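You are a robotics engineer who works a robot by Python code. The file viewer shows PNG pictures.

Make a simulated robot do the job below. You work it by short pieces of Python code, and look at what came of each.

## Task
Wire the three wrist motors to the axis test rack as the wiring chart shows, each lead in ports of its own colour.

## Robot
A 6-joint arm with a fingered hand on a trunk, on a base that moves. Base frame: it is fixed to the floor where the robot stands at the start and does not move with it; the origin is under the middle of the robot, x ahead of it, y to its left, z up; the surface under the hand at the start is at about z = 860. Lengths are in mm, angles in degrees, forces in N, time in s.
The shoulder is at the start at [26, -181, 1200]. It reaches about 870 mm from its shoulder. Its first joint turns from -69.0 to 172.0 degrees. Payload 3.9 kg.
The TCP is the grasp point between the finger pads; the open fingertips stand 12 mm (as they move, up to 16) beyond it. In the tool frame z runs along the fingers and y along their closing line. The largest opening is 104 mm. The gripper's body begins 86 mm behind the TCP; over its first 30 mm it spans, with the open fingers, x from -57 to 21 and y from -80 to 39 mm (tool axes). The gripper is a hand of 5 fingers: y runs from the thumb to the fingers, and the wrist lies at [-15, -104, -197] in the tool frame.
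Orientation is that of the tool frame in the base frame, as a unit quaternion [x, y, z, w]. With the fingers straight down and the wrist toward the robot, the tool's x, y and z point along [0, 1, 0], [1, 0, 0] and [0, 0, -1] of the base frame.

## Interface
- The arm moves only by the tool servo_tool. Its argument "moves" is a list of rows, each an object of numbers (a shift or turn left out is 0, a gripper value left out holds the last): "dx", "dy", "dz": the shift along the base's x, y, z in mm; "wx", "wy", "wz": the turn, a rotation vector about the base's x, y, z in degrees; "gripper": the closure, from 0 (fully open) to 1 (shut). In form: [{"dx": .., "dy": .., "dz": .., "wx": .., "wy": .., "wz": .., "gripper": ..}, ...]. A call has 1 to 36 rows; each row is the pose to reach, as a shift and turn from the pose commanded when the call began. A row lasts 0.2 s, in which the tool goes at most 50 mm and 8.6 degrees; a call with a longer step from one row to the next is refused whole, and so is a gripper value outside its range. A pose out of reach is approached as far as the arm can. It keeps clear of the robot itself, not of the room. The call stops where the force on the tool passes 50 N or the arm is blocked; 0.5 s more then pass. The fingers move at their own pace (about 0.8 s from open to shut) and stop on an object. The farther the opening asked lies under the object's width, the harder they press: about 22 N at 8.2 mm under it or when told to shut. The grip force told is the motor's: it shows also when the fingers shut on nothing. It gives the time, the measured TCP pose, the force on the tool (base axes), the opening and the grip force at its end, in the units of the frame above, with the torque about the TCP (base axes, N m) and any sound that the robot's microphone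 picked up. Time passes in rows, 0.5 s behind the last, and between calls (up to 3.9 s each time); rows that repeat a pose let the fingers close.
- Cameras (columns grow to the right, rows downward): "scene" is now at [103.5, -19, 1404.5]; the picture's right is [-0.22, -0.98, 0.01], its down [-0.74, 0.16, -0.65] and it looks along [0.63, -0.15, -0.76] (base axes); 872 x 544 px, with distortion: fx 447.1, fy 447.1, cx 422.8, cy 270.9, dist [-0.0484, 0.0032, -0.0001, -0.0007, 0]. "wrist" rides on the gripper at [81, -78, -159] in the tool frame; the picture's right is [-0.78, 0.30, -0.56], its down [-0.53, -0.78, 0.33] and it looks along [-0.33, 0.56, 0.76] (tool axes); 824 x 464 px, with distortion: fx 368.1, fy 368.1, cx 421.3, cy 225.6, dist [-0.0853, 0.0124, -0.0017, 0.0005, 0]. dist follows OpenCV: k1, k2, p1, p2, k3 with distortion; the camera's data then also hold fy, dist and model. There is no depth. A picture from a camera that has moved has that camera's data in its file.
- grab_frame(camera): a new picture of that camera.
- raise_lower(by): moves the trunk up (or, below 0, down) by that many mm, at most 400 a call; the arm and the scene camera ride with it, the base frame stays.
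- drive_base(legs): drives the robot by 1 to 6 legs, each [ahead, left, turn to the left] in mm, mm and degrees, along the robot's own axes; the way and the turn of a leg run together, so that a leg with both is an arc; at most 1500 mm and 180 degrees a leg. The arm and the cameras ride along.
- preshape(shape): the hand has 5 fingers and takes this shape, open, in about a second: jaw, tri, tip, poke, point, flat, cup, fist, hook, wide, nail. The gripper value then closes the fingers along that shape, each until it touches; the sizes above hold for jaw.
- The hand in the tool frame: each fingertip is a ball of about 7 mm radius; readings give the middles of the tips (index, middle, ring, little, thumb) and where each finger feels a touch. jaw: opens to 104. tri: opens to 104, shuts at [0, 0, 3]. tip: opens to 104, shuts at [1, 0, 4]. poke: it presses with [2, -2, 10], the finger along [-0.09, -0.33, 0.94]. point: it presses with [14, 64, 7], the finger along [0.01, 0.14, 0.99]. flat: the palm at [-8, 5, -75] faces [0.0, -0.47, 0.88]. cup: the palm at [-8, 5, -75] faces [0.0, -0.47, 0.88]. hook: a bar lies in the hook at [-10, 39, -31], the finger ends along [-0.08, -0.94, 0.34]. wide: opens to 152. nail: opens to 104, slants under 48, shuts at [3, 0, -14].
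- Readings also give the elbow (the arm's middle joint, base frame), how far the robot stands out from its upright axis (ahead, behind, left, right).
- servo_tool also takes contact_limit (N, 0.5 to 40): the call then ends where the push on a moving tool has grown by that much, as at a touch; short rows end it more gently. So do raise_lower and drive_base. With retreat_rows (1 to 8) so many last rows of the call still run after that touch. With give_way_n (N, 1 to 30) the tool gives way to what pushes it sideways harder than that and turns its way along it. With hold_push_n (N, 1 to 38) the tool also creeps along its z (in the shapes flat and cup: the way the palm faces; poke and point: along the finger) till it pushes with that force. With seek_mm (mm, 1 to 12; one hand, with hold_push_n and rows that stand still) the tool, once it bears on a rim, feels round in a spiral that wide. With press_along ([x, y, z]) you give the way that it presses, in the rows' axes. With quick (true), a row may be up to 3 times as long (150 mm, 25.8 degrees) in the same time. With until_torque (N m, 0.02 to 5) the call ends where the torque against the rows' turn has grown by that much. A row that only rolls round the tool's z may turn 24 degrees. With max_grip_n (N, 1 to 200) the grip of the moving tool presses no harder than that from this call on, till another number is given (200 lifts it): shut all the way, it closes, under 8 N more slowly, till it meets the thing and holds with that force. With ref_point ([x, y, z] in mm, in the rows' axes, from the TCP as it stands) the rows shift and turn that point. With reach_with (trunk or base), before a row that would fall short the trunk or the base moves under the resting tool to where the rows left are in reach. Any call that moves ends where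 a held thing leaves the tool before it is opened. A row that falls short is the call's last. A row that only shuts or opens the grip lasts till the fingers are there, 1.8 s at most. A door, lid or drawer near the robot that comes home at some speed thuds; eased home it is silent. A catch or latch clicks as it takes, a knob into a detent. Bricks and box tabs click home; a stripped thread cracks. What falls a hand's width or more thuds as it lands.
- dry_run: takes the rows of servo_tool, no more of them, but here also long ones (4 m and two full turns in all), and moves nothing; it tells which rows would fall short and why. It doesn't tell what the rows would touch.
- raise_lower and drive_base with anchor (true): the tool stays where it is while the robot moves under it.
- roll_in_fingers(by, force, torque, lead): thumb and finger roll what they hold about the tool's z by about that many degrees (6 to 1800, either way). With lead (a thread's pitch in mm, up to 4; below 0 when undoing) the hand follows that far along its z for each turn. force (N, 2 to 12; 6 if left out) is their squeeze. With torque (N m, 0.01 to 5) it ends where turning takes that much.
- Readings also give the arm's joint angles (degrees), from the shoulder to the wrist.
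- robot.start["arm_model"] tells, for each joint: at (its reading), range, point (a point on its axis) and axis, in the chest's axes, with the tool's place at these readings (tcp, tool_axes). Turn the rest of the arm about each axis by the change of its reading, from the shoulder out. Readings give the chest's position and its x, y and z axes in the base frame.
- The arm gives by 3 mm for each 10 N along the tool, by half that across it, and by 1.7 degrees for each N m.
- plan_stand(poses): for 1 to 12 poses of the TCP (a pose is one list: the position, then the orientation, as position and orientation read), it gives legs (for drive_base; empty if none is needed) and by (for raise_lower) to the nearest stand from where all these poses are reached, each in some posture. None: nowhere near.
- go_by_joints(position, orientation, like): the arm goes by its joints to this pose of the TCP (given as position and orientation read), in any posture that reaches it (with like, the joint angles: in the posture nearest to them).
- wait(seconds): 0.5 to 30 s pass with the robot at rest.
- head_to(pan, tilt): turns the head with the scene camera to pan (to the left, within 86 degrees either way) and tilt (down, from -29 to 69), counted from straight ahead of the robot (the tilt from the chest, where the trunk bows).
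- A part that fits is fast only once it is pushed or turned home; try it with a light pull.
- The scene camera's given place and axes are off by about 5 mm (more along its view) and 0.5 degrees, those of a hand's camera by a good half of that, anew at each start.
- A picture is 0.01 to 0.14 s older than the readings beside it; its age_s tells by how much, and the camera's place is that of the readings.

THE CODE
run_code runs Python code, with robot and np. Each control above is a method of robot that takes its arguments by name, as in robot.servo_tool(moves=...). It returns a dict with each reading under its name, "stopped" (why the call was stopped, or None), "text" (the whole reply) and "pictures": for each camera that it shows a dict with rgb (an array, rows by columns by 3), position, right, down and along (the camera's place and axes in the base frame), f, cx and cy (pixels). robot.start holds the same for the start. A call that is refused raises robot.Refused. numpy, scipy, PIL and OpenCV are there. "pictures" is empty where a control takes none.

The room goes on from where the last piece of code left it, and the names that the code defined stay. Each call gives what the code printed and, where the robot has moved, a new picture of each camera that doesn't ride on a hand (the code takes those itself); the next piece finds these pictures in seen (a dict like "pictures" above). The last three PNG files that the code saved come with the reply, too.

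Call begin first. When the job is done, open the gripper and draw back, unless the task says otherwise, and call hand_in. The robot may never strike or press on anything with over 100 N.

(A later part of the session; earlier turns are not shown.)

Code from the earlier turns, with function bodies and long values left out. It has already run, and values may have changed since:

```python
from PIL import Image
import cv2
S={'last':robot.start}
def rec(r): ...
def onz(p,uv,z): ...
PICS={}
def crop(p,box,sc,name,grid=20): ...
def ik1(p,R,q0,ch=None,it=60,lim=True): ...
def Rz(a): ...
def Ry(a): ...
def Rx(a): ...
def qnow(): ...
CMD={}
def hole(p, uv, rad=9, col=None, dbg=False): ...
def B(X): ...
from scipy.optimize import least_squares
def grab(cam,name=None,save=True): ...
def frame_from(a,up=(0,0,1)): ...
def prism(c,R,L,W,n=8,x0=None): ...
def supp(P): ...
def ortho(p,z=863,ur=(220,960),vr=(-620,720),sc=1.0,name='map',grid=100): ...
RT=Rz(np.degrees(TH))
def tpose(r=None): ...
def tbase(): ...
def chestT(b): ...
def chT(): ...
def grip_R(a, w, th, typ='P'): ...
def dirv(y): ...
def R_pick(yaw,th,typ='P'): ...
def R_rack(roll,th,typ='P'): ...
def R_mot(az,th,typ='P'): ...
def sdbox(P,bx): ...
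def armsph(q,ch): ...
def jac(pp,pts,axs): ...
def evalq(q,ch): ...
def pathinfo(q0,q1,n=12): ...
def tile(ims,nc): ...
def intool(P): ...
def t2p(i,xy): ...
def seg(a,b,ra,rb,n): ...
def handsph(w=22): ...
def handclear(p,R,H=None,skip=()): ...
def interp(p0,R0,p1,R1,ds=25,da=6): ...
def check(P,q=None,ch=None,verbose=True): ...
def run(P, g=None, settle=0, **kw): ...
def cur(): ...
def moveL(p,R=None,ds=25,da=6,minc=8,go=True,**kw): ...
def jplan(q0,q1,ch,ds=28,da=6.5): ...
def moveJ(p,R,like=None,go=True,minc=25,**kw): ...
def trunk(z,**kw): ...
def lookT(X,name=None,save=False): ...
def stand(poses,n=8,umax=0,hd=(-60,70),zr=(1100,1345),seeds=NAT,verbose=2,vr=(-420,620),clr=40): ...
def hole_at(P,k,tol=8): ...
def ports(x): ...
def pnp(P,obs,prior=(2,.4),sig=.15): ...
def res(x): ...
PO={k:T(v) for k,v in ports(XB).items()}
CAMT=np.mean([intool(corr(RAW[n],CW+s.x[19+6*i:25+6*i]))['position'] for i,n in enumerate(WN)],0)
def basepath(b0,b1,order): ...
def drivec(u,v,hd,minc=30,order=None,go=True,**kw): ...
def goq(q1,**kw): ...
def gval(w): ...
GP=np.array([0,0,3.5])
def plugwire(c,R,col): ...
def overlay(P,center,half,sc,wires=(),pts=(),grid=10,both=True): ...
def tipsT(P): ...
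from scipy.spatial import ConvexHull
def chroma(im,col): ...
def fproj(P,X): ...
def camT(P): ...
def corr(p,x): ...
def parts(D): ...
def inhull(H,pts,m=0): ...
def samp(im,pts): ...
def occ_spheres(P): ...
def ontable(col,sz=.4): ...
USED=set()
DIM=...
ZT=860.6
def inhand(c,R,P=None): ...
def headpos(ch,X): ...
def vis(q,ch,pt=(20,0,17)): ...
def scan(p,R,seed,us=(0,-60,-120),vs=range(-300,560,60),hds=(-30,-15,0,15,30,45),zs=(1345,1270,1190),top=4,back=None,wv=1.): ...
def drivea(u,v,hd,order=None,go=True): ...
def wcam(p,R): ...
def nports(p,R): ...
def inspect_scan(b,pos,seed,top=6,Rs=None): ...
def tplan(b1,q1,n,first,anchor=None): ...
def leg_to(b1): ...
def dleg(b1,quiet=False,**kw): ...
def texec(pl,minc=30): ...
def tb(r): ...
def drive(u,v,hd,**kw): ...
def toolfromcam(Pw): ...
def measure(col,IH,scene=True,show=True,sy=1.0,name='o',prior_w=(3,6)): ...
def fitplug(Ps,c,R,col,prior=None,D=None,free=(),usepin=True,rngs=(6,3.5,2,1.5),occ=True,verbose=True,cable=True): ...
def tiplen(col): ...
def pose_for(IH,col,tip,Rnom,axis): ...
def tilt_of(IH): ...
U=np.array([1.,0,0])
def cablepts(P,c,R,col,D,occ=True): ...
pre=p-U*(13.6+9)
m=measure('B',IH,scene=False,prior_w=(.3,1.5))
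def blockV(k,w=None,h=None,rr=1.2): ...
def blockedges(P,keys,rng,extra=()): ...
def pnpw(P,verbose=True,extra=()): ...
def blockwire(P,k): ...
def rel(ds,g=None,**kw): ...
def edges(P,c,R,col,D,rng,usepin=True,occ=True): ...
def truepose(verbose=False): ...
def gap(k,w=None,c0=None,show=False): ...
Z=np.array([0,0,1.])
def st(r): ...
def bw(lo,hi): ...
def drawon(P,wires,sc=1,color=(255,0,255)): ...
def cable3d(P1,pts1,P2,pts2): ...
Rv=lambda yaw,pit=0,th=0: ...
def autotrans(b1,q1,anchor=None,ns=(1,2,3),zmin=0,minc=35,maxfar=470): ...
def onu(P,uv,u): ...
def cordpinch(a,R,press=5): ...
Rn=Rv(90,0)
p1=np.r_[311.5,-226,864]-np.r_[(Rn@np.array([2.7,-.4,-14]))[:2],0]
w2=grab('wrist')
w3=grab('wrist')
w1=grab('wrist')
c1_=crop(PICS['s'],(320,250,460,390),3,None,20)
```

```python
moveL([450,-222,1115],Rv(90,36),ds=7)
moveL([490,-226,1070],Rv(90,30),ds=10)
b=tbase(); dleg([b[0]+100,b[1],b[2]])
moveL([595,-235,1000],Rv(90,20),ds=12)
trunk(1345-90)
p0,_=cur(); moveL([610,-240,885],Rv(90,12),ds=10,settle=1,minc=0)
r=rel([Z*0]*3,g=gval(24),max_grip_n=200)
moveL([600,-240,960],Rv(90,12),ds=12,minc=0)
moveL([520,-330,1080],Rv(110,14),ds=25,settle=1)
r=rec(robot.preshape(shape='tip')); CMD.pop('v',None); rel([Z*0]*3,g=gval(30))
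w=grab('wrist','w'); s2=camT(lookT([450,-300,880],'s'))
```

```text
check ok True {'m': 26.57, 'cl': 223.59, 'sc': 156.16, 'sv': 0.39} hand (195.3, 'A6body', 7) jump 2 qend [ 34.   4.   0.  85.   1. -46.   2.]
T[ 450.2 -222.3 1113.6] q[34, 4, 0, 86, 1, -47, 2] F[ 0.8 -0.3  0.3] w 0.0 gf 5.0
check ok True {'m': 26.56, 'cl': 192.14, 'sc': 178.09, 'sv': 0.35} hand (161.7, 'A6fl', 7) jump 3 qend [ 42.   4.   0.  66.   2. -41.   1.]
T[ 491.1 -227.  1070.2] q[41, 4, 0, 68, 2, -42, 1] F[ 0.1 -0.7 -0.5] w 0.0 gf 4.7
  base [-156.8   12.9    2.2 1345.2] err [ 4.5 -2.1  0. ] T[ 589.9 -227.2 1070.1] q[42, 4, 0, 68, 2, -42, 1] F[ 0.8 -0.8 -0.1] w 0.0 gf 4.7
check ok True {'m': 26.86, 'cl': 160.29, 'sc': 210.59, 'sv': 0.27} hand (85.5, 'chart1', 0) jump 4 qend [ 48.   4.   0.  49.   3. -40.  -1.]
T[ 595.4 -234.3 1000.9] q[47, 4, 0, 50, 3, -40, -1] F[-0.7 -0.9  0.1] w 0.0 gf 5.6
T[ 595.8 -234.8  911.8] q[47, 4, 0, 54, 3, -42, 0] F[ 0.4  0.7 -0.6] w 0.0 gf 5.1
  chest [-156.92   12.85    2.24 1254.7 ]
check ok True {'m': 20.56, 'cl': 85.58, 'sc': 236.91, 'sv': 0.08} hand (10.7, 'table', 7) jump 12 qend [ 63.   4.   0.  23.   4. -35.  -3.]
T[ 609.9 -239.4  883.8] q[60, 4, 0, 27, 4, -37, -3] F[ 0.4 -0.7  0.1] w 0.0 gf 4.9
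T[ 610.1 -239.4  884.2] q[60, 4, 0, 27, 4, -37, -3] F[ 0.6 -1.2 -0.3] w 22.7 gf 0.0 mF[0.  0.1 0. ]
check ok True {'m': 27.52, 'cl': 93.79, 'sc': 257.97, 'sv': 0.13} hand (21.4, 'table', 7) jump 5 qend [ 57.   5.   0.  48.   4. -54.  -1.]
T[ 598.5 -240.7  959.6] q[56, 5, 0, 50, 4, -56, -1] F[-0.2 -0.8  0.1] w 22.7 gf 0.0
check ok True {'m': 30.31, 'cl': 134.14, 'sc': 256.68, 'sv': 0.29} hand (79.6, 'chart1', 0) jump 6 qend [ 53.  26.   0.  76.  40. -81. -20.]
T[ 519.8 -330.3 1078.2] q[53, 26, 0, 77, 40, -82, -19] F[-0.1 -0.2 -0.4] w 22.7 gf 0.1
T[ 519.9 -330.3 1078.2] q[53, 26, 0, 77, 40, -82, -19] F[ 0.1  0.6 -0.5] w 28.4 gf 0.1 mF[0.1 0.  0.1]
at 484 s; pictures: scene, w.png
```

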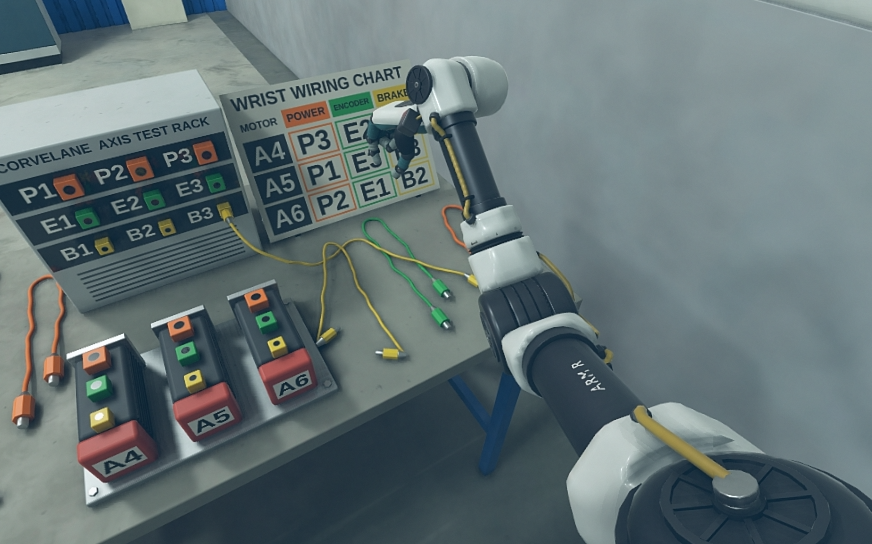

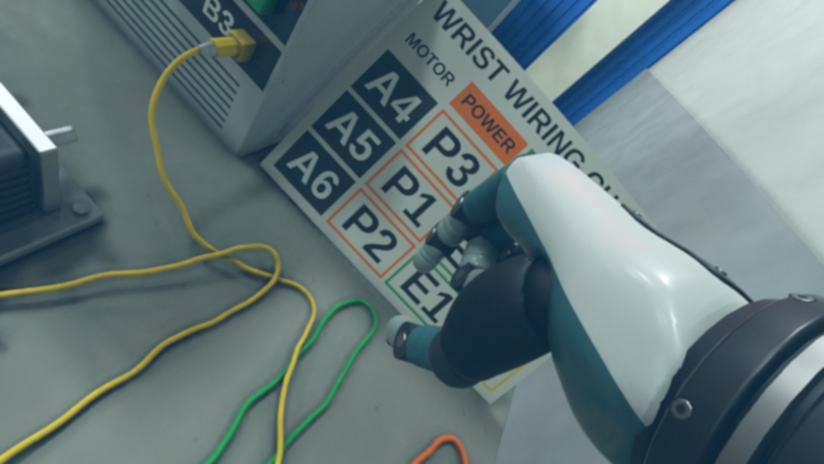

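```python
crop(PICS['s'],(300,300,420,380),8,'c1',10)
ortho(PICS['s'],ur=(240,700),vr=(-600,-50),sc=1.5);
```

```text
at 484 s; pictures: c1.png, map.png
```

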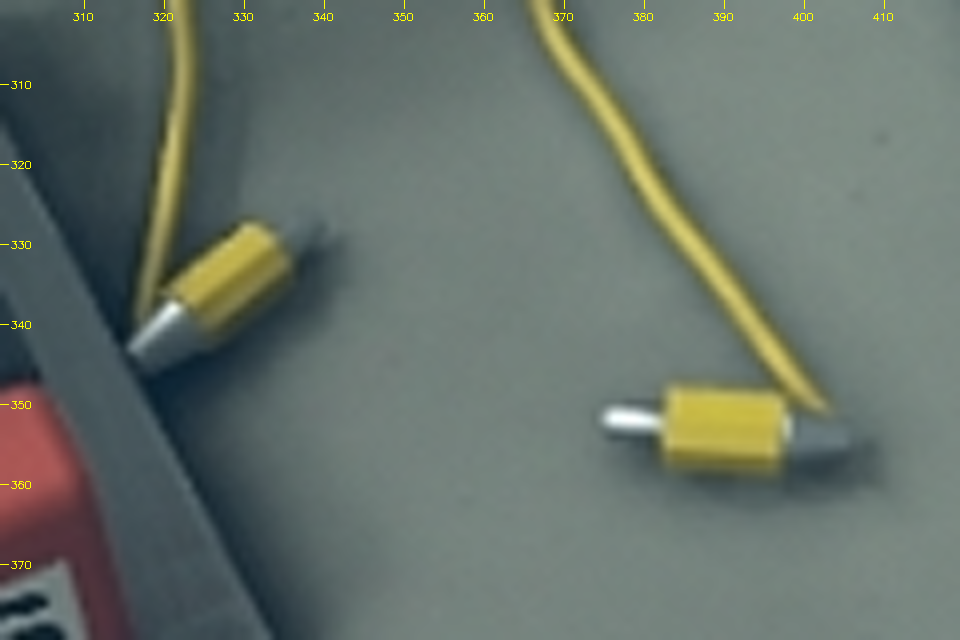

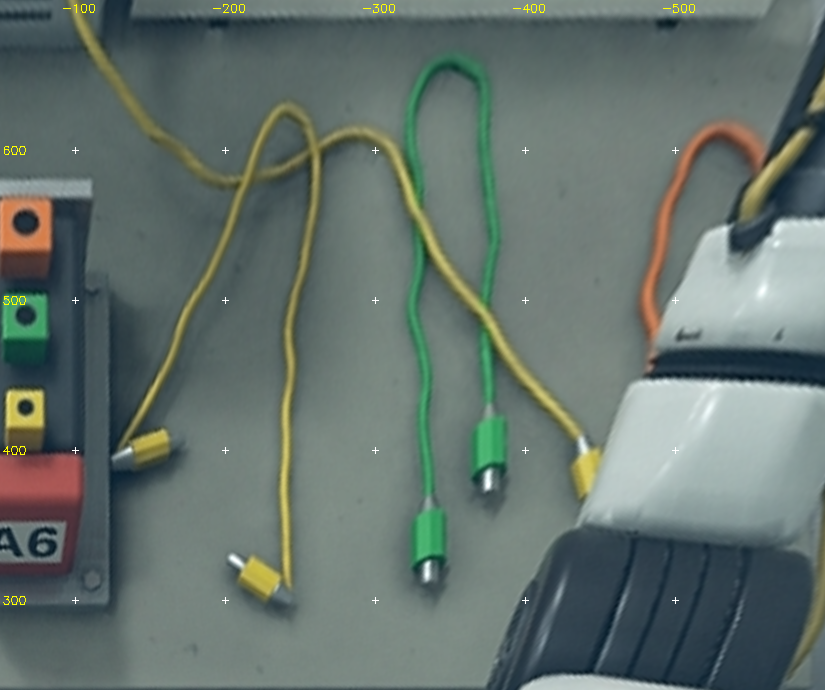

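```python
def findplug(P,col,uv,uv2,others=(),verbose=True):
    Pt=camT(P); z=ZT+DIM[col]['W']/2; c=onz(Pt,uv,z); d=onz(Pt,uv2,z)-c
    c,R,_=fitplug([P]+list(others),c,Rz(np.degrees(np.arctan2(d[1],d[0]))),col,ontable(col),cable=False,verbose=verbose); return c,R
def yaw_of(R): return np.degrees(np.arctan2(R[1,0],R[0,0]))
c,Rp=findplug(PICS['s'],'B',(390,353),(377,351.5))
MOT=[[20,45,0,90,95,-80,-110],[30,25,0,80,60,-65,-115]]
Rk=R_pick(yaw_of(Rp),48,'N'); pB=PO['B2']-U*15
k=stand([(c+[0,0,4],Rk),(c+[0,0,150],Rk),(pB-[60,0,-30],R_rack(0,45,'N')),(pB,R_rack(0,45,'N'))],n=4,seeds=MOT,umax=10)
print(handclear(c+[0,0,4],Rk,skip=['table']),handclear(pB,R_rack(0,45,'N'),skip=['rackports']))
```

```text
fit B [ 311.6 -222.1  868.1] axis [ 0.58  0.81 -0.  ] yaw 54.5 n [41] mad 0.18 sd [0.4  0.38 0.4  0.67 1.34]
  cost 3.5 base [-159.   22.   13. 1245.]
       [   7.   55.    0.   90.  113.  -90. -146.] {'m': 24.91, 'cl': 68.68, 'sc': 297.49, 'sv': 0.25, 'det': -0.82}
       [   9.   76.    0.  100.  134.  -84. -137.] {'m': 30.49, 'cl': 214.52, 'sc': 332.2, 'sv': 0.15, 'det': -0.44}
       [ 51.  -0.   0.  75.  28. -75. -87.] {'m': 22.5, 'cl': 90.86, 'sc': 227.66, 'sv': 0.4, 'det': -1.41}
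       [ 63.   1.   0.  46.  33. -61. -97.] {'m': 24.17, 'cl': 54.47, 'sc': 267.6, 'sv': 0.21, 'det': -0.96}
(81.8, 'plate', 0) (23.2, 'rack', 29)
at 484 s; pictures: none, as the robot has not moved
```

```python
def heard(r): return [l for l in r['text'].split('\n') if l.startswith('heard')]
def hover(c,Rp,col,typ,th,back=1.0,h=40,show=True,open_=15,minc=6):
    R=R_pick(yaw_of(Rp),th,typ); gp=c-Rp[:,0]*back
    moveL(gp+[0,0,h]-R@GP,R,g=gval(DIM[col]['W']+open_),settle=2,minc=minc)
    w=camT(grab('wrist','w',False)); s_=lookT(c,'s')
    c2,R2,_=fitplug([w],c,Rp,col,lambda cc,RR:np.r_[ontable(col,.25)(cc,RR),(cc-c)[:2]/4,(RR[:,0]-Rp[:,0])[:2]*57/6],cable=False)
    p,Rt=toolfromcam(w); off=p-cur()[0]; print('  cam-cmd',np.round(off,1),'shift',np.round(c2-c,1))
    if show: Image.fromarray(tile(overlay(w,c2,55,3.6,plugwire(c2,R2,col),grid=0)+overlay(s_,c2,33,6,plugwire(c2,R2,col),grid=0),4)).save('o.png')
    return dict(c=c2,R=R2,off=off,col=col,typ=typ,th=th,back=back)
def grasp(H,lift=60,up=0.7,dyaw=0,minc=1):
    col=H['col']; R=R_pick(yaw_of(H['R'])+dyaw,H['th'],H['typ']); gp=H['c']-H['R'][:,0]*H['back']; pt=gp-R@GP-H['off']; pt[2]=ZT+13.5+6-H['off'][2]
    moveL(pt,R,ds=15,settle=1,minc=minc)
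    r=rel([-Z*z for z in np.arange(1,12,1.)],contact_limit=2.5); assert r['stopped'],'no table contact'
    assert tpose()[0][2]<ZT+17.5,'contact too high'
    F=(RT.T@r['force'])[2]; r=rel([Z*(up+max(F,0)*.25)]*2); pz=tpose()
    r=rel([Z*0]*3,g=1.0,max_grip_n=200)
    assert r['grasp_force']>18 and DIM[col]['W']-7<r['grip_width']<DIM[col]['W']+3,'poor grip'
    p,Rt=tpose(); cc=R.T@(H['c']-np.r_[(pt+H['off'])[:2],(p[2]+pz[0][2])/2]); cc[1]=-.3; IH=(cc,R.T@Rz(dyaw)@H['R'])
    CMD['v']=(np.r_[pt[:2],p[2]],R)
    if lift: run([(cur()[0]+Z*z,R) for z in (5,15,lift*.6,lift)])
    print('  IH',np.round(cc,1)); return IH
b1=np.array([-159,22,13,tbase()[3]]); q1,ok=ik1(c+[0,0,170],Rk,[9,76,0,100,134,-84,-137],chestT(b1)); print(q1,ok)
texec(autotrans(b1,q1,ns=(1,),zmin=980))
H=hover(c,Rp,'B','N',48)
Image.fromarray(PICS['w']['rgb']).save('w.png')
```

```text
[   9.23   77.58    0.    100.26  134.9   -84.03 -136.47] True
  plan: n 1 arm {'m': 29.1, 'cl': 189.48, 'sc': 279.38, 'sv': 0.14} det -0.42 hand 138 box [ 260. -381. 1013.] [ 500. -222. 1062.] far 0
T[ 260.7 -317.5 1041.6] q[9, 79, 0, 101, 135, -83, -137] F[ 0.3 -0.1  0.7] w 29.3 gf 0.2
check ok True {'m': 27.09, 'cl': 106.91, 'sc': 306.03, 'sv': 0.16} hand (40.6, 'table', 0) jump 4 qend [   5.   60.    0.   94.  117.  -88. -143.]
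T[ 309.9 -224.4  910.4] q[5, 60, 0, 94, 118, -87, -143] F[-1.1 -0.3  0.8] w 29.3 gf 0.0 mF[ 0.3  0.1 -0.1]
  fit B [ 311.9 -222.4  868.7] axis [ 0.5   0.86 -0.1 ] yaw 60.0 n [60] mad 0.20 sd [0.21 0.92 0.42 0.53 0.6 ]
  cam-cmd [ 0.3 -0.3 -1.6] shift [ 0.2 -0.2  0.6]
at 493 s; pictures: scene, o.png, w.png
```

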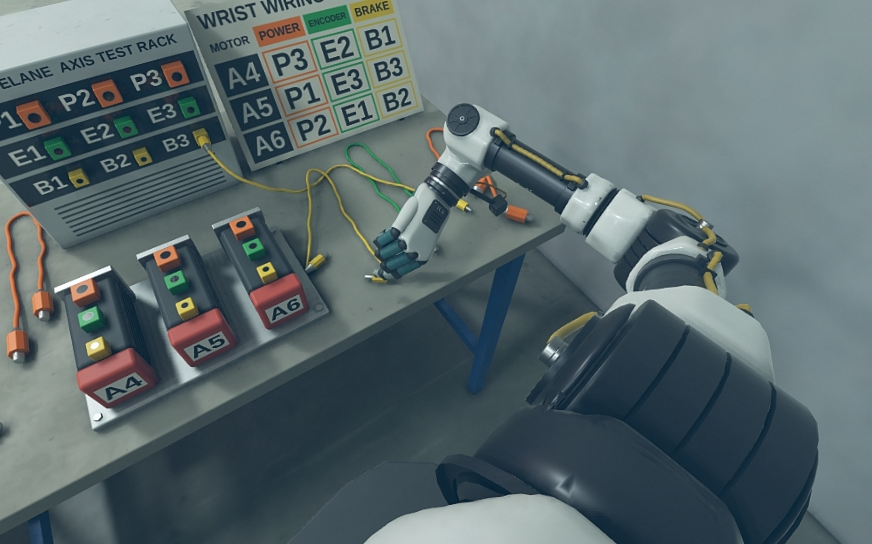

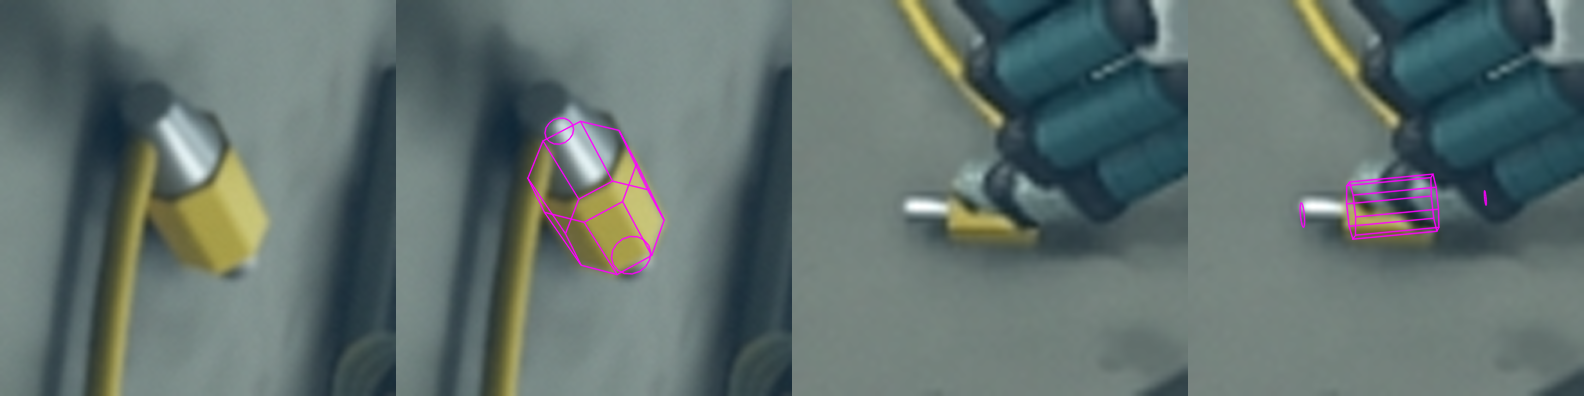

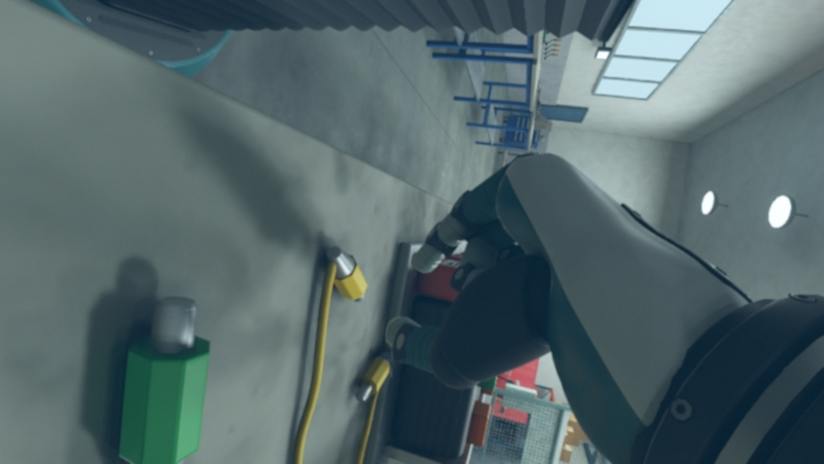

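```python
w=camT(PICS['w']); cg=np.array([334,-331.5,869.9]); Rg_=Rz(179.5)
ims=[crop(w,(100,280,240,464),3,None,20)]
for n,ph in ((6,0),(6,30),(8,0)):
    V=prism(cg,Rg_@Rx(ph),29,18.3 if n==8 else 17,n); L=[V[list(range(n))+[0]],V[list(range(n,2*n))+[n]]]+[V[[i,i+n]] for i in range(n)]
    ims.append(drawon(w,L,3)[840:1392,300:720])
Image.fromarray(tile(ims,4)).save('o.png')
```

```text
at 493 s; pictures: o.png
```

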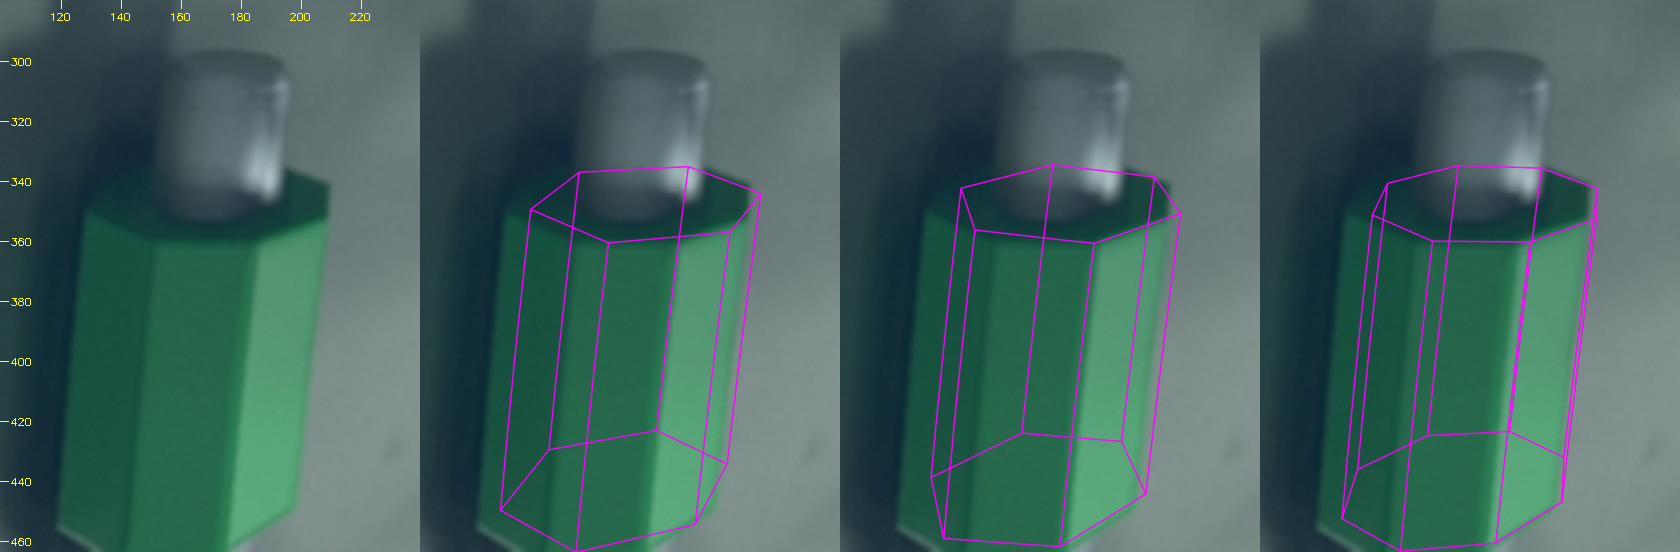

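```python
V=np.array([0,1.,0]); DIM['E']['W']=18.7
def edges(P,c,R,col,D,rng,usepin=True,occ=True):
    if '_g' not in P: P['_g']=cv2.GaussianBlur(P['rgb'].astype(np.float32).mean(2),(0,0),.6)
    if '_ch'+col not in P: P['_ch'+col]=cv2.GaussianBlur(chroma(P['rgb'],col),(0,0),.6)
    pa=parts(D); uv=[fproj(P,v@R.T+c) for v in pa]; Hs=[ConvexHull(u) for u in uv]; out=[]; cam=R.T@(P['position']-c); ca=cam[0]/np.linalg.norm(cam)
    sp=occ_spheres(P) if occ else None; ts=np.arange(-rng-1,rng+1.01,.25); tt=ts[2:-2]; segs=[]
    fn=[np.array([0,np.cos((i+1)*np.pi/4),np.sin((i+1)*np.pi/4)]) for i in range(8)]; cs=np.array([n@(cam-n*D['W']/2)/np.linalg.norm(cam) for n in fn]); vis_=cs>0
    for i in range(8):
        j=(i+1)%8
        if not vis_[i]: continue
        cen=uv[0][[i,j,i+8,j+8]].mean(0); bc=uv[0].mean(0)
        if cs[i]>.1: segs+=[(0,i,j,cen),(0,i+8,j+8,cen)]
        if not vis_[i-1]: segs.append((0,i,i+8,bc))
        if not vis_[j]: segs.append((0,j,j+8,bc))
    if usepin:
        vs=Hs[1].vertices; segs+=[(1,i,j,uv[1].mean(0)) for i,j in zip(vs,np.roll(vs,-1))]
    for pi,i,j,cen in segs:
        a,b=uv[pi][i],uv[pi][j]; l=np.linalg.norm(b-a)
        if l<.3: continue
        n=np.array([b[1]-a[1],a[0]-b[0]])/l; n*=np.sign(n@(a-cen)); m=max(1,int(l/1.2))
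        for t in (np.arange(m)+.5)/m:
            x=a+(b-a)*t; X=(pa[pi][i]*(1-t)+pa[pi][j]*t)@R.T+c
            oc=([1] if ca>.25 else [2] if ca<-.25 else []) if pi==0 else [0,2]
            if any(inhull(Hs[k],x[None],.3 if pi==0 else 1.2)[0] for k in oc): continue
            if not(3<x[0]<P['rgb'].shape[1]-4 and 3<x[1]<P['rgb'].shape[0]-4): continue
            if sp is not None:
                d=X-P['position']; L=np.linalg.norm(d); d/=L; s=(sp[:,:3]-P['position'])@d; dist=np.linalg.norm(sp[:,:3]-P['position']-np.outer(s,d),axis=1)
                if ((dist<sp[:,3]+1.5)&(s<L+2)&(s>0)).any(): continue
            pr=samp(P['_ch'+col] if pi==0 else P['_g'],x+np.outer(ts,n)); g=pr[:-4]-pr[4:]
            if pi: g=np.abs(g)
            k=np.argmax(g*np.exp(-(tt/(rng*1.3))**2))
            while 0<k<len(g)-1 and max(g[k-1],g[k+1])>g[k]: k+=1 if g[k+1]>g[k-1] else -1
            if k in (0,len(g)-1) or g[k]<(4.5 if pi==0 else 4): continue
            ww=np.clip(g[max(k-4,0):k+5]-g[k]*.7,0,None); o=(ww@tt[max(k-4,0):k+5])/ww.sum()
            out.append((pi,i,j,t,x+o*n,n,min(1,g[k]/(13 if pi==0 else 14))*(1 if pi==0 else .55)*np.sqrt(l/m/1.2)))
    return out
s_=camT(PICS['s'])
c2,R2,_=fitplug([w,s_],c,Rp,'B',ontable('B',1),cable=False)
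Image.fromarray(tile(overlay(w,c2,45,4.4,plugwire(c2,R2,'B'),grid=0)+overlay(s_,c2,25,8,plugwire(c2,R2,'B'),grid=0),4)).save('o.png')
```

```text
fit B [ 311.  -222.1  867.6] axis [0.59 0.81 0.02] yaw 54.0 n [89, 33] mad 0.24 sd [0.08 0.26 0.12 0.22 0.23]
at 493 s; pictures: o.png
```

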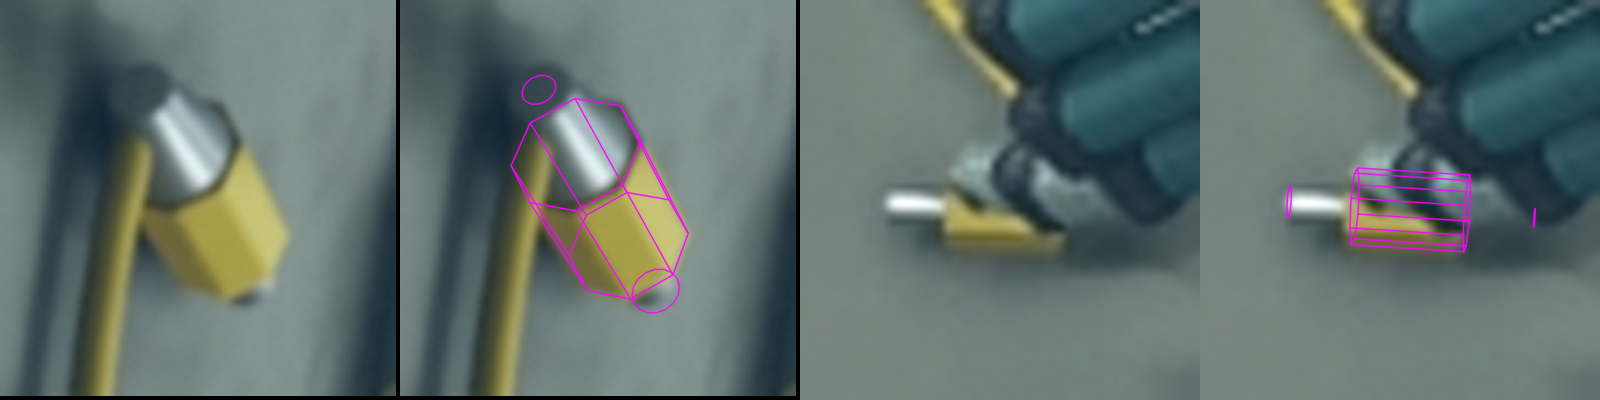

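```python
H['c'],H['R']=c2+Rz(54)@np.array([0,1.2,0]),R2
def tipof(IH,col): return IH[0]+IH[1][:,0]*tiplen(col)
def chain(wps,ds=35,da=8):
    P=[];p0,R0=cur()
    for p,R in wps: p=np.array(p,float); P+=interp(p0,R0,p,R,ds,da); p0,R0=p,R
    return P
def runc(wps,minc=8,ds=35,da=8,**kw):
    P=chain(wps,ds,da); ok,wv,hc,q,j=check(P); assert ok and wv['cl']>8 and hc[0]>minc and j<30,'path check failed'; return run(P,**kw)
rel([Z*0]*2,g=gval(25))
IH=grasp(H)
Rr=R_rack(0,46,'N'); pre,Rr=pose_for(IH,'B',PO['B2']-U*25,Rr,U)
runc([([420,-210,1030],R_mot(35,47)),([520,-150,1070],R_mot(15,47)),([560,20,1050],Rr),(pre,Rr)],settle=1)
lookT(PO['B2'])
def tilt_of(IH): a=IH[1][:,0]; return np.degrees(np.arctan2(a[2],abs(a[0])))
m=measure('B',IH,prior_w=(2,8)); print(m['tip']-PO['B2'],S['fit'])
Image.fromarray(PICS['w']['rgb']).save('w.png')
```

```text
T[ 309.8 -224.4  910.5] q[5, 60, 0, 94, 118, -87, -143] F[-0.4  0.2 -0.7] w 20.6 gf 0.1 mF[ 0.3  0.  -0.2]
check ok True {'m': 26.4, 'cl': 78.23, 'sc': 297.51, 'sv': 0.24} hand (11.9, 'table', 0) jump 2 qend [   5.   56.    0.   91.  113.  -88. -146.]
T[ 307.9 -222.9  880. ] q[5, 57, 0, 92, 114, -88, -146] F[ 0.3 -0.6  0. ] w 21.8 gf 0.0
T[ 307.2 -223.6  871.1] q[5, 55, 0, 90, 112, -89, -146] F[-0.5 -0.2  1.2] w 21.7 gf 0.1
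Traceback (most recent call last):
  File "code95", line 11, in <module>
    IH=grasp(H)
  File "code92", line 14, in grasp
    r=rel([-Z*z for z in np.arange(1,12,1.)],contact_limit=2.5); assert r['stopped'],'no table contact'
                                                                        ~^^^^^^^^^^^
AssertionError: no table contact
at 498 s; pictures: scene
```

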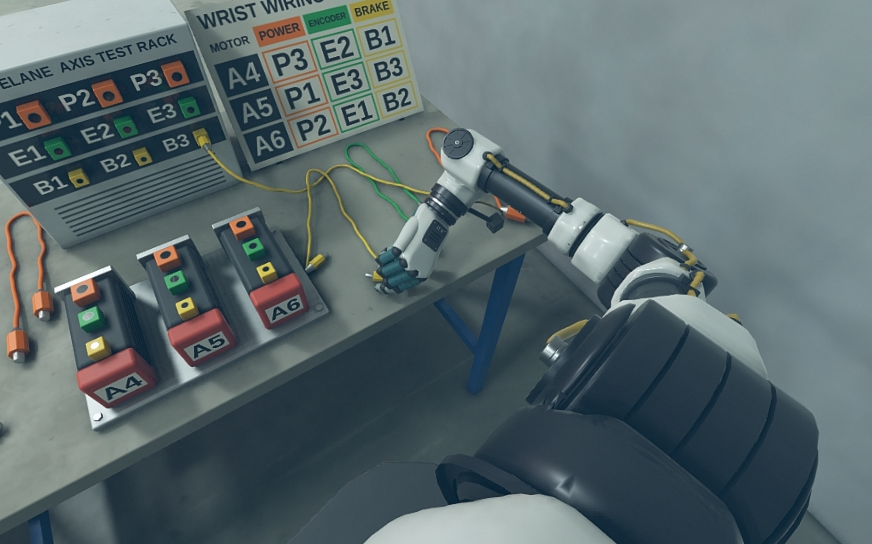

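```python
def closeon(H,R,pt,lift=60,dyaw=0):
    col=H['col']; pz=tpose()
    r=rel([Z*0]*3,g=1.0,max_grip_n=200)
    assert r['grasp_force']>18 and DIM[col]['W']-7<r['grip_width']<DIM[col]['W']+3,'poor grip'
    p,Rt=tpose(); cc=R.T@(H['c']-np.r_[(pt+H['off'])[:2],(p[2]+pz[0][2])/2]); cc[1]=-.3; IH=(cc,R.T@Rz(dyaw)@H['R'])
    CMD['v']=(np.r_[pt[:2],p[2]],R)
    if lift: run([(cur()[0]+Z*z,R) for z in (5,15,lift*.6,lift)])
    print('  IH',np.round(cc,1)); return IH
def grasp(H,lift=60,up=0.6,dyaw=0,minc=1):
    col=H['col']; R=R_pick(yaw_of(H['R'])+dyaw,H['th'],H['typ']); gp=H['c']-H['R'][:,0]*H['back']; pt=gp-R@GP-H['off']; zt=pt[2]+.3; pt[2]=max(zt+5,ZT+19)
    moveL(pt,R,ds=15,settle=1,minc=minc)
    r=rel([-Z*z for z in np.linspace(1,pt[2]-zt,8)]+[-Z*(pt[2]-zt)],contact_limit=2.5)
    assert tpose()[0][2]<max(ZT+16.5,zt+3.5),'contact too high'
    F=(RT.T@r['force'])[2]
    if r['stopped'] or F>1.5: r=rel([Z*(up+max(F,0)*.25)]*2)
    return closeon(H,R,pt,lift,dyaw)
pt,R=cur(); rel([Z*.5]*2)
IH=closeon(H,R,pt)
Rr=R_rack(0,46,'N'); pre,Rr=pose_for(IH,'B',PO['B2']-U*25,Rr,U)
runc([([420,-210,1030],R_mot(35,47)),([520,-150,1070],R_mot(15,47)),([560,20,1050],Rr),(pre,Rr)],settle=1)
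lookT(PO['B2'])
def tilt_of(IH): a=IH[1][:,0]; return np.degrees(np.arctan2(a[2],abs(a[0])))
m=measure('B',IH,prior_w=(2,8)); print(m['tip']-PO['B2'],S['fit'])
Image.fromarray(PICS['w']['rgb']).save('w.png')
```

```text
T[ 307.3 -223.5  871.2] q[5, 55, 0, 90, 112, -89, -146] F[1.5 0.5 0.8] w 21.8 gf 0.1
T[ 307.5 -223.1  871.7] q[5, 55, 0, 90, 112, -89, -146] F[-1.3 -1.1  2.3] w 5.4 gf 22.0 t:i---T mF[0.1 0.4 3.5]
Traceback (most recent call last):
  File "code96", line 19, in <module>
    IH=closeon(H,R,pt)
  File "code96", line 5, in closeon
    assert r['grasp_force']>18 and DIM[col]['W']-7<r['grip_width']<DIM[col]['W']+3,'poor grip'
           ^^^^^^^^^^^^^^^^^^^^^^^^^^^^^^^^^^^^^^^^^^^^^^^^^^^^^^^^^^^^^^^^^^^^^^^
AssertionError: poor grip
at 500 s; pictures: scene
```

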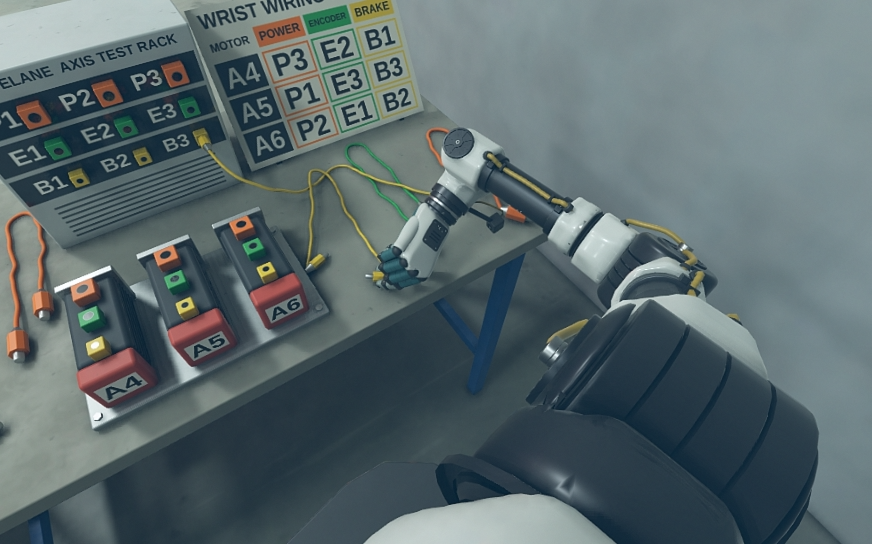

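```python
r=S['last']; print(r['fingertips'],r['touch'])
w=camT(grab('wrist','w',False)); s_=camT(grab('scene','s',False))
Image.fromarray(tile(overlay(w,c2,60,4,plugwire(c2,R2,'B'),tipsT(w),grid=0)+overlay(s_,c2,30,8,plugwire(c2,R2,'B'),tipsT(w),grid=0),4)).save('o.png')
```

```text
[[1.8, 10.3, 4.9], [-9.4, -3.7, -55.5], [-25.3, -6.5, -64.8], [-36.4, -7.4, -69.2], [-2.7, -12.7, 3.0]] [[0.5, 7.4, 5.0], None, None, None, [-1.0, -7.8, 2.9]]
at 500 s; pictures: o.png
```

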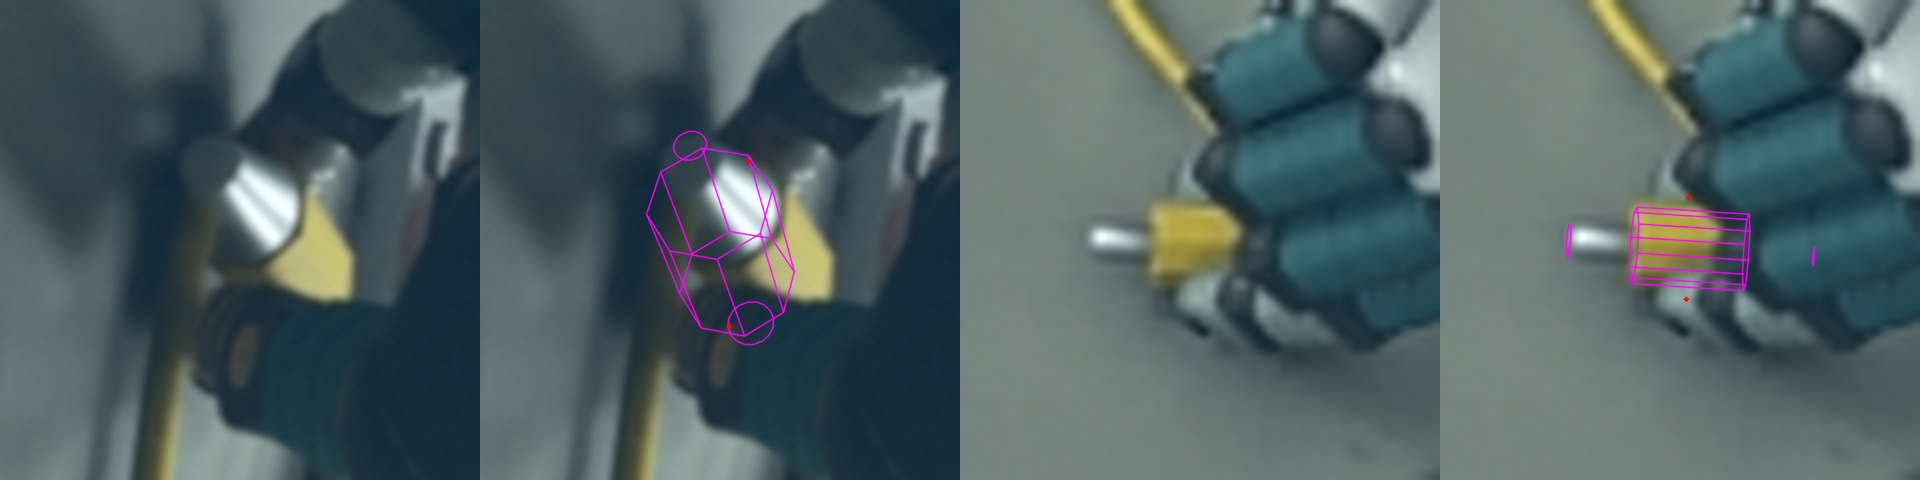

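```python
def gripok(r,col):
    t=r.get('touch') or [None]*5
    return t[0] is not None and t[4] is not None and abs(t[0][1]-t[4][1]-DIM[col]['W'])<4 and r['grasp_force']>17
def tilt_of(IH): a=IH[1][:,0]; return np.degrees(np.arctan2(a[2],abs(a[0])))
R=R_pick(54,48,'N'); IH=(np.array([-.5,-.3,4.5]),R.T@Rz(54)@Ry(-7))
CMD['v']=(pt+Z*.5,R); run([(cur()[0]+Z*z,R) for z in (5,15,35,60)])
pre,Rr=pose_for(IH,'B',PO['B2']-U*25,R_rack(-15,41,'N'),U)
runc([([420,-210,1030],R_mot(35,47)),([520,-150,1070],R_mot(15,47)),([560,20,1050],Rr),(pre,Rr)],settle=1)
lookT(PO['B2'])
m=measure('B',IH,prior_w=(2,8)); print(m['tip']-PO['B2'],S['fit'])
Image.fromarray(PICS['w']['rgb']).save('w.png')
```

```text
T[ 307.8 -223.2  929.8] q[4, 64, 0, 97, 121, -85, -142] F[-0.3 -0.3 -0.1] w 4.7 gf 10.1 t:i---T
check ok True {'m': 16.66, 'cl': 85.11, 'sc': 231.03, 'sv': 0.22} hand (37.1, 'rackports', 29) jump 10 qend [ 59.  -5.   0.  54.  13. -72. -92.]
T[599.4  29.2 989.4] q[58, -5, 0, 56, 13, -73, -92] F[ 0.8  0.5 -0.7] w 4.4 gf 9.9 t:i---T
  pnp holes 0 edges 12 ['PA5'] [-0.7  0.4 -0.1] sd [0.51 0.53 0.86] mad 0.08
  in hand c [  8.8  -9.3 -16.2] tilt 141.2 skew 2.6 | tip [606.1  22.4 997.9] axis [1.   0.05 0.02] | true-cmd [-0.9 -1.1 -2.3]
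[-46.58  -5.98   9.8 ] ([35, 7], np.float64(0.1576926156734123))
at 508 s; pictures: scene, o.png, w.png
```

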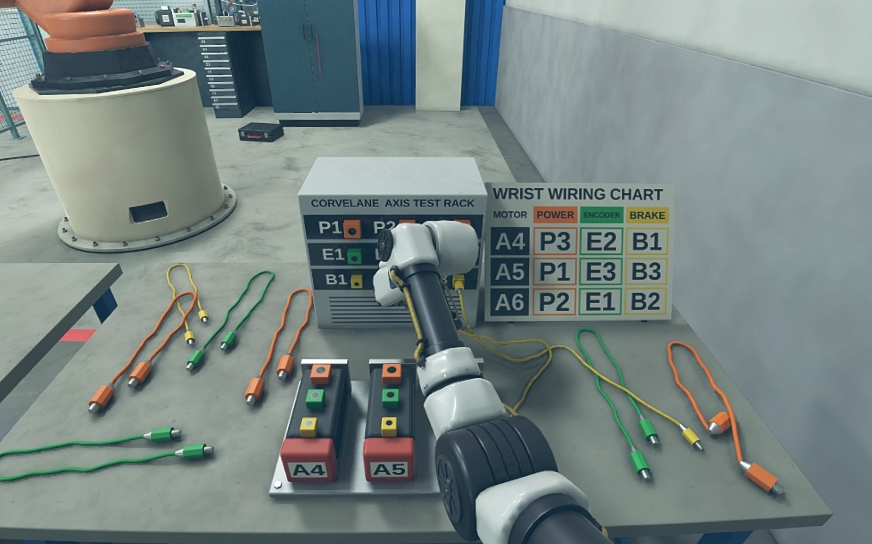

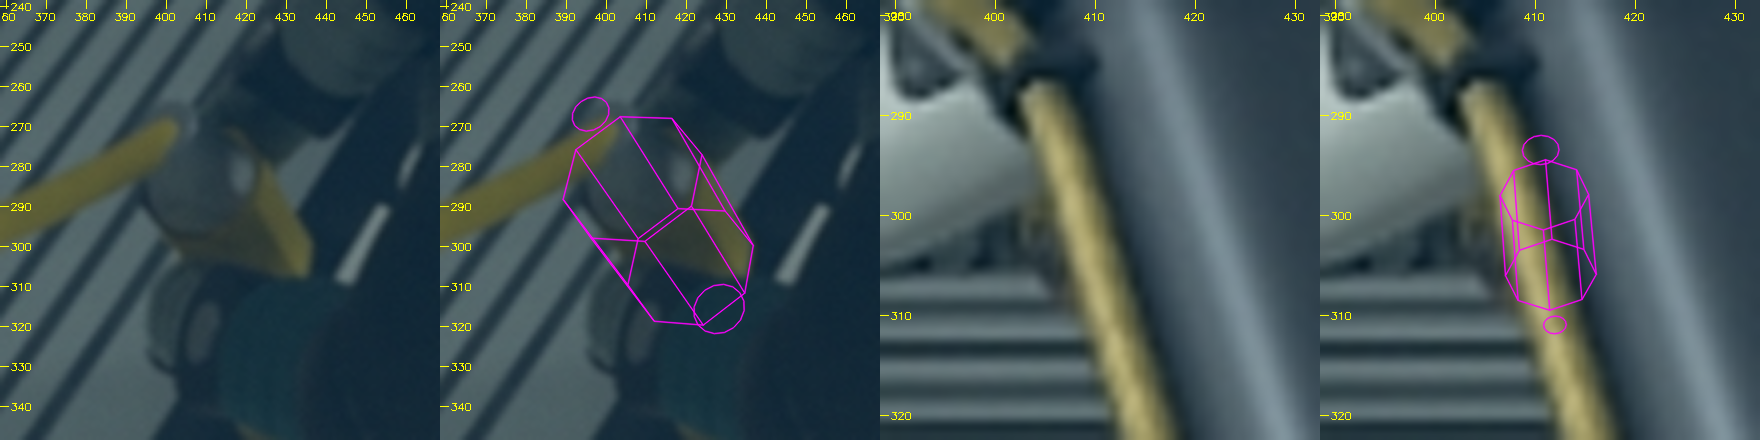

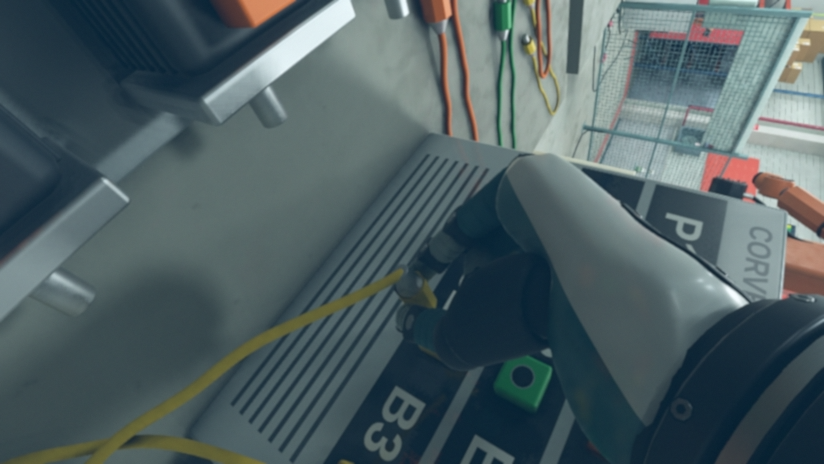

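```python
def hidden(P,X,m=0,sp=None):
    sp=occ_spheres(P) if sp is None else sp
    d=X-P['position']; L=np.linalg.norm(d); d=d/L; s=(sp[:,:3]-P['position'])@d; dist=np.linalg.norm(sp[:,:3]-P['position']-np.outer(s,d),axis=1)
    return ((dist<sp[:,3]+m*s/L)&(s<L+2)&(s>0)).any()
def pnpw(P,verbose=True,extra=()):
    P0=camT(P); Pc=P0; x=np.zeros(6); hs=[]; sp=occ_spheres(P0)
    for k,X in PO.items():
        d=X-P0['position']; L=np.linalg.norm(d); nrm=U if len(k)==2 else -Z
        if k in USED or d@P0['along']/L<.6 or d@nrm/L<.25 or hidden(P0,X,8,sp): continue
        uv=fproj(P0,X); h=hole(P0,uv,max(8,P0['f']*{'P':13,'E':11,'B':9}[k[0]]/(d@P0['along'])),k[0])
        if h is not None and np.linalg.norm(h[:2]-uv)<3+600/L and h[2]>1.2: hs.append((X,h[:2],k))
    for rng in (5,2.5,1.8):
        E=blockedges(Pc,PO,rng,extra)
        if E: X,xx,N,wt=[np.array([e[i] for e in E]) for i in (1,2,3,4)]
        def res(x):
            c=corr(P0,x); o=[x[:3]/1.,x[3:]/.09]
            if E: o.append(((fproj(c,X)-xx)*N).sum(1)*wt/.6)
            if hs: o.append((fproj(c,[h[0] for h in hs])-[h[1] for h in hs]).ravel()/.2)
            return np.concatenate(o)
        s=least_squares(res,x,loss='soft_l1',ftol=1e-4); x=s.x; Pc=corr(P0,x)
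    sd=np.sqrt(np.diag(np.linalg.inv(s.jac.T@s.jac)))
    if verbose: print('  pnp holes',len(hs),'edges',len(E),np.round(x[:3],1),'sd',np.round(sd[:3],2))
    return Pc
def measure(col,IH,scene=True,show=True,name='o',prior_w=(3,6),w=None,s_=None,quiet=False):
    w=pnpw(w or grab('wrist','w',False),not quiet); p,R=toolfromcam(w); w['tcp']=(B(p),RT@R); Ps=[w]
    c0,R0=p+R@IH[0],R@IH[1]
    if scene:
        v=vis(qnow(),chT(),IH[0]+IH[1][:,0]*DIM[col]['L']/2)[0]; scene=v>-5
        if not scene: print('  scene blocked %.0f'%v)
    if scene:
        s_=s_ or grab('scene','s',False); s_['tcp']=w['tcp']; Ps.append(s_)
    los=(IH[0]-CAMT)/np.linalg.norm(IH[0]-CAMT)
    def prior(c,RR):
        cc=R.T@(c-p); a=R.T@RR[:,0]
        return np.r_[(cc-IH[0])@los/prior_w[0],(a-IH[1][:,0])@los*57/prior_w[1],(cc[1]+.3)/1.2,a[1]*57/5]
    c,RR,_=fitplug(Ps,c0,R0,col,prior,verbose=False,cable=CABLE)
    cc=R.T@(c-p); Rh=R.T@RR; a=Rh[:,0]; tip=c+RR[:,0]*tiplen(col)
    print('  in hand c',np.round(cc,1),'tilt %.1f skew %.1f'%(tilt_of((cc,Rh)),np.degrees(np.arcsin(a[1]))),'| tip',np.round(tip,1),'axis',np.round(RR[:,0],3),'| true-cmd',np.round(p-cur()[0],1),S['fit'][0])
    if show:
        ims=overlay(w,c,50,4,plugwire(c,RR,col),grid=0)
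        if scene: ims+=overlay(s_,c,25,8,plugwire(c,RR,col),grid=0)
        Image.fromarray(tile(ims,4 if scene else 2)).save(name+'.png')
    return dict(IH=(cc,Rh),tip=tip,axis=RR[:,0],c=c,R=RR,p=p,Rt=R,w=w)
CABLE=False
print(S['last']['touch'],S['last']['fingertips'])
m=measure('B',IH,scene=False,prior_w=(1,8),w=PICS['w']); print(m['tip']-PO['B2'])
wb=dict(m['w']); wb['rgb']=np.clip(wb['rgb']*2.2,0,255).astype(np.uint8)
Image.fromarray(tile(overlay(wb,m['c'],45,7,plugwire(m['c'],m['R'],'B'),[PO['B2']]),2)).save('o.png')
```

```text
[[0.4, 7.7, 5.1], None, None, None, [-1.6, -8.3, 4.4]] [[0.7, 10.7, 5.0], [-8.4, -2.5, -58.3], [-25.4, -4.5, -66.7], [-36.8, -4.8, -71.0], [-3.8, -13.6, 3.2]]
  pnp holes 0 edges 12 [-0.7  0.4 -0.1] sd [0.51 0.53 0.86]
  in hand c [-2.   0.6  3.1] tilt 35.3 skew -1.6 | tip [626.9  28.6 990. ] axis [ 0.99 -0.    0.1 ] | true-cmd [-0.9 -1.1 -2.3] [36]
[-25.84   0.21   1.94]
at 508 s; pictures: o.png
```

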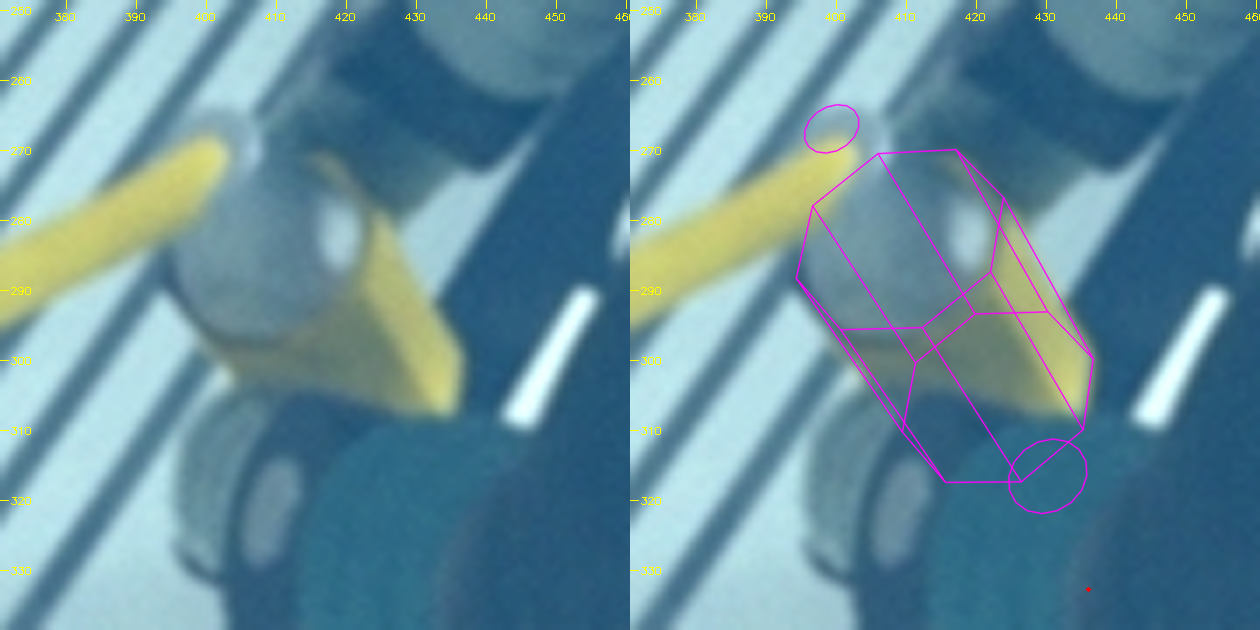

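```python
def hidden(P,X,m=0,sp=None):
    sp=occ_spheres(P) if sp is None else sp
    d=X-P['position']; L=np.linalg.norm(d); d=d/L; s=(sp[:,:3]-P['position'])@d; dist=np.linalg.norm(sp[:,:3]-P['position']-np.outer(s,d),axis=1)
    return ((dist<sp[:,3]*.75+m*s/L*.5)&(s<L+2)&(s>0)).any()
m=measure('B',IH,scene=False,prior_w=(1,8),w=PICS['w'],show=False); print(m['tip']-PO['B2'],fproj(m['w'],PO['E2']),hole(m['w'],(523,374),20,'E'))
def align(m,col,k,dist,Rn=None,ax=None,creep=0):
    a=U if len(k)==2 else -Z; IH=m['IH']
    p,R=pose_for(IH,col,PO[k]-a*dist,m['Rt'] if Rn is None else Rn,a if ax is None else ax/np.linalg.norm(ax))
    pc,Rc_=cur(); dR=R@m['Rt'].T
    return pc+(p-m['p']),dR@Rc_
p1,R1=align(m,'B','B2',5,ax=np.array([1,0,.03])); print(handclear(p1+U*12,R1),handclear(p1+U*12,R1,skip=['rackports']))
run(interp(*cur(),p1,R1,12),settle=1)
m=measure('B',m['IH'],scene=False,prior_w=(1,5)); print(m['tip']-PO['B2'])
```

```text
pnp holes 1 edges 12 [-0.7  0.4 -0. ] sd [0.31 0.31 0.16]
  in hand c [-2.   0.6  3.1] tilt 35.3 skew -1.6 | tip [626.9  28.7 990. ] axis [ 0.99 -0.    0.1 ] | true-cmd [-0.9 -1.  -2.4] [36]
[-25.82   0.27   1.89] [522.11 376.17] [522.11 376.17  12.13]
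(0.4, 'rackports', 29) (20.4, 'rack', 29)
T[620.6  28.8 990.5] q[69, -4, 0, 36, 16, -68, -94] F[0.3 0.  0.6] w 4.2 gf 9.8 t:i---T
  pnp holes 0 edges 5 [-0.1  0.2  0.4] sd [0.94 0.6  0.61]
  in hand c [-2.5 -0.2  3. ] tilt 32.8 skew 1.2 | tip [649.3  28.8 990.6] axis [1.   0.06 0.07] | true-cmd [ 0.4 -1.6 -1.4] [34]
[-3.41  0.37  2.45]
at 509 s; pictures: scene, o.png
```

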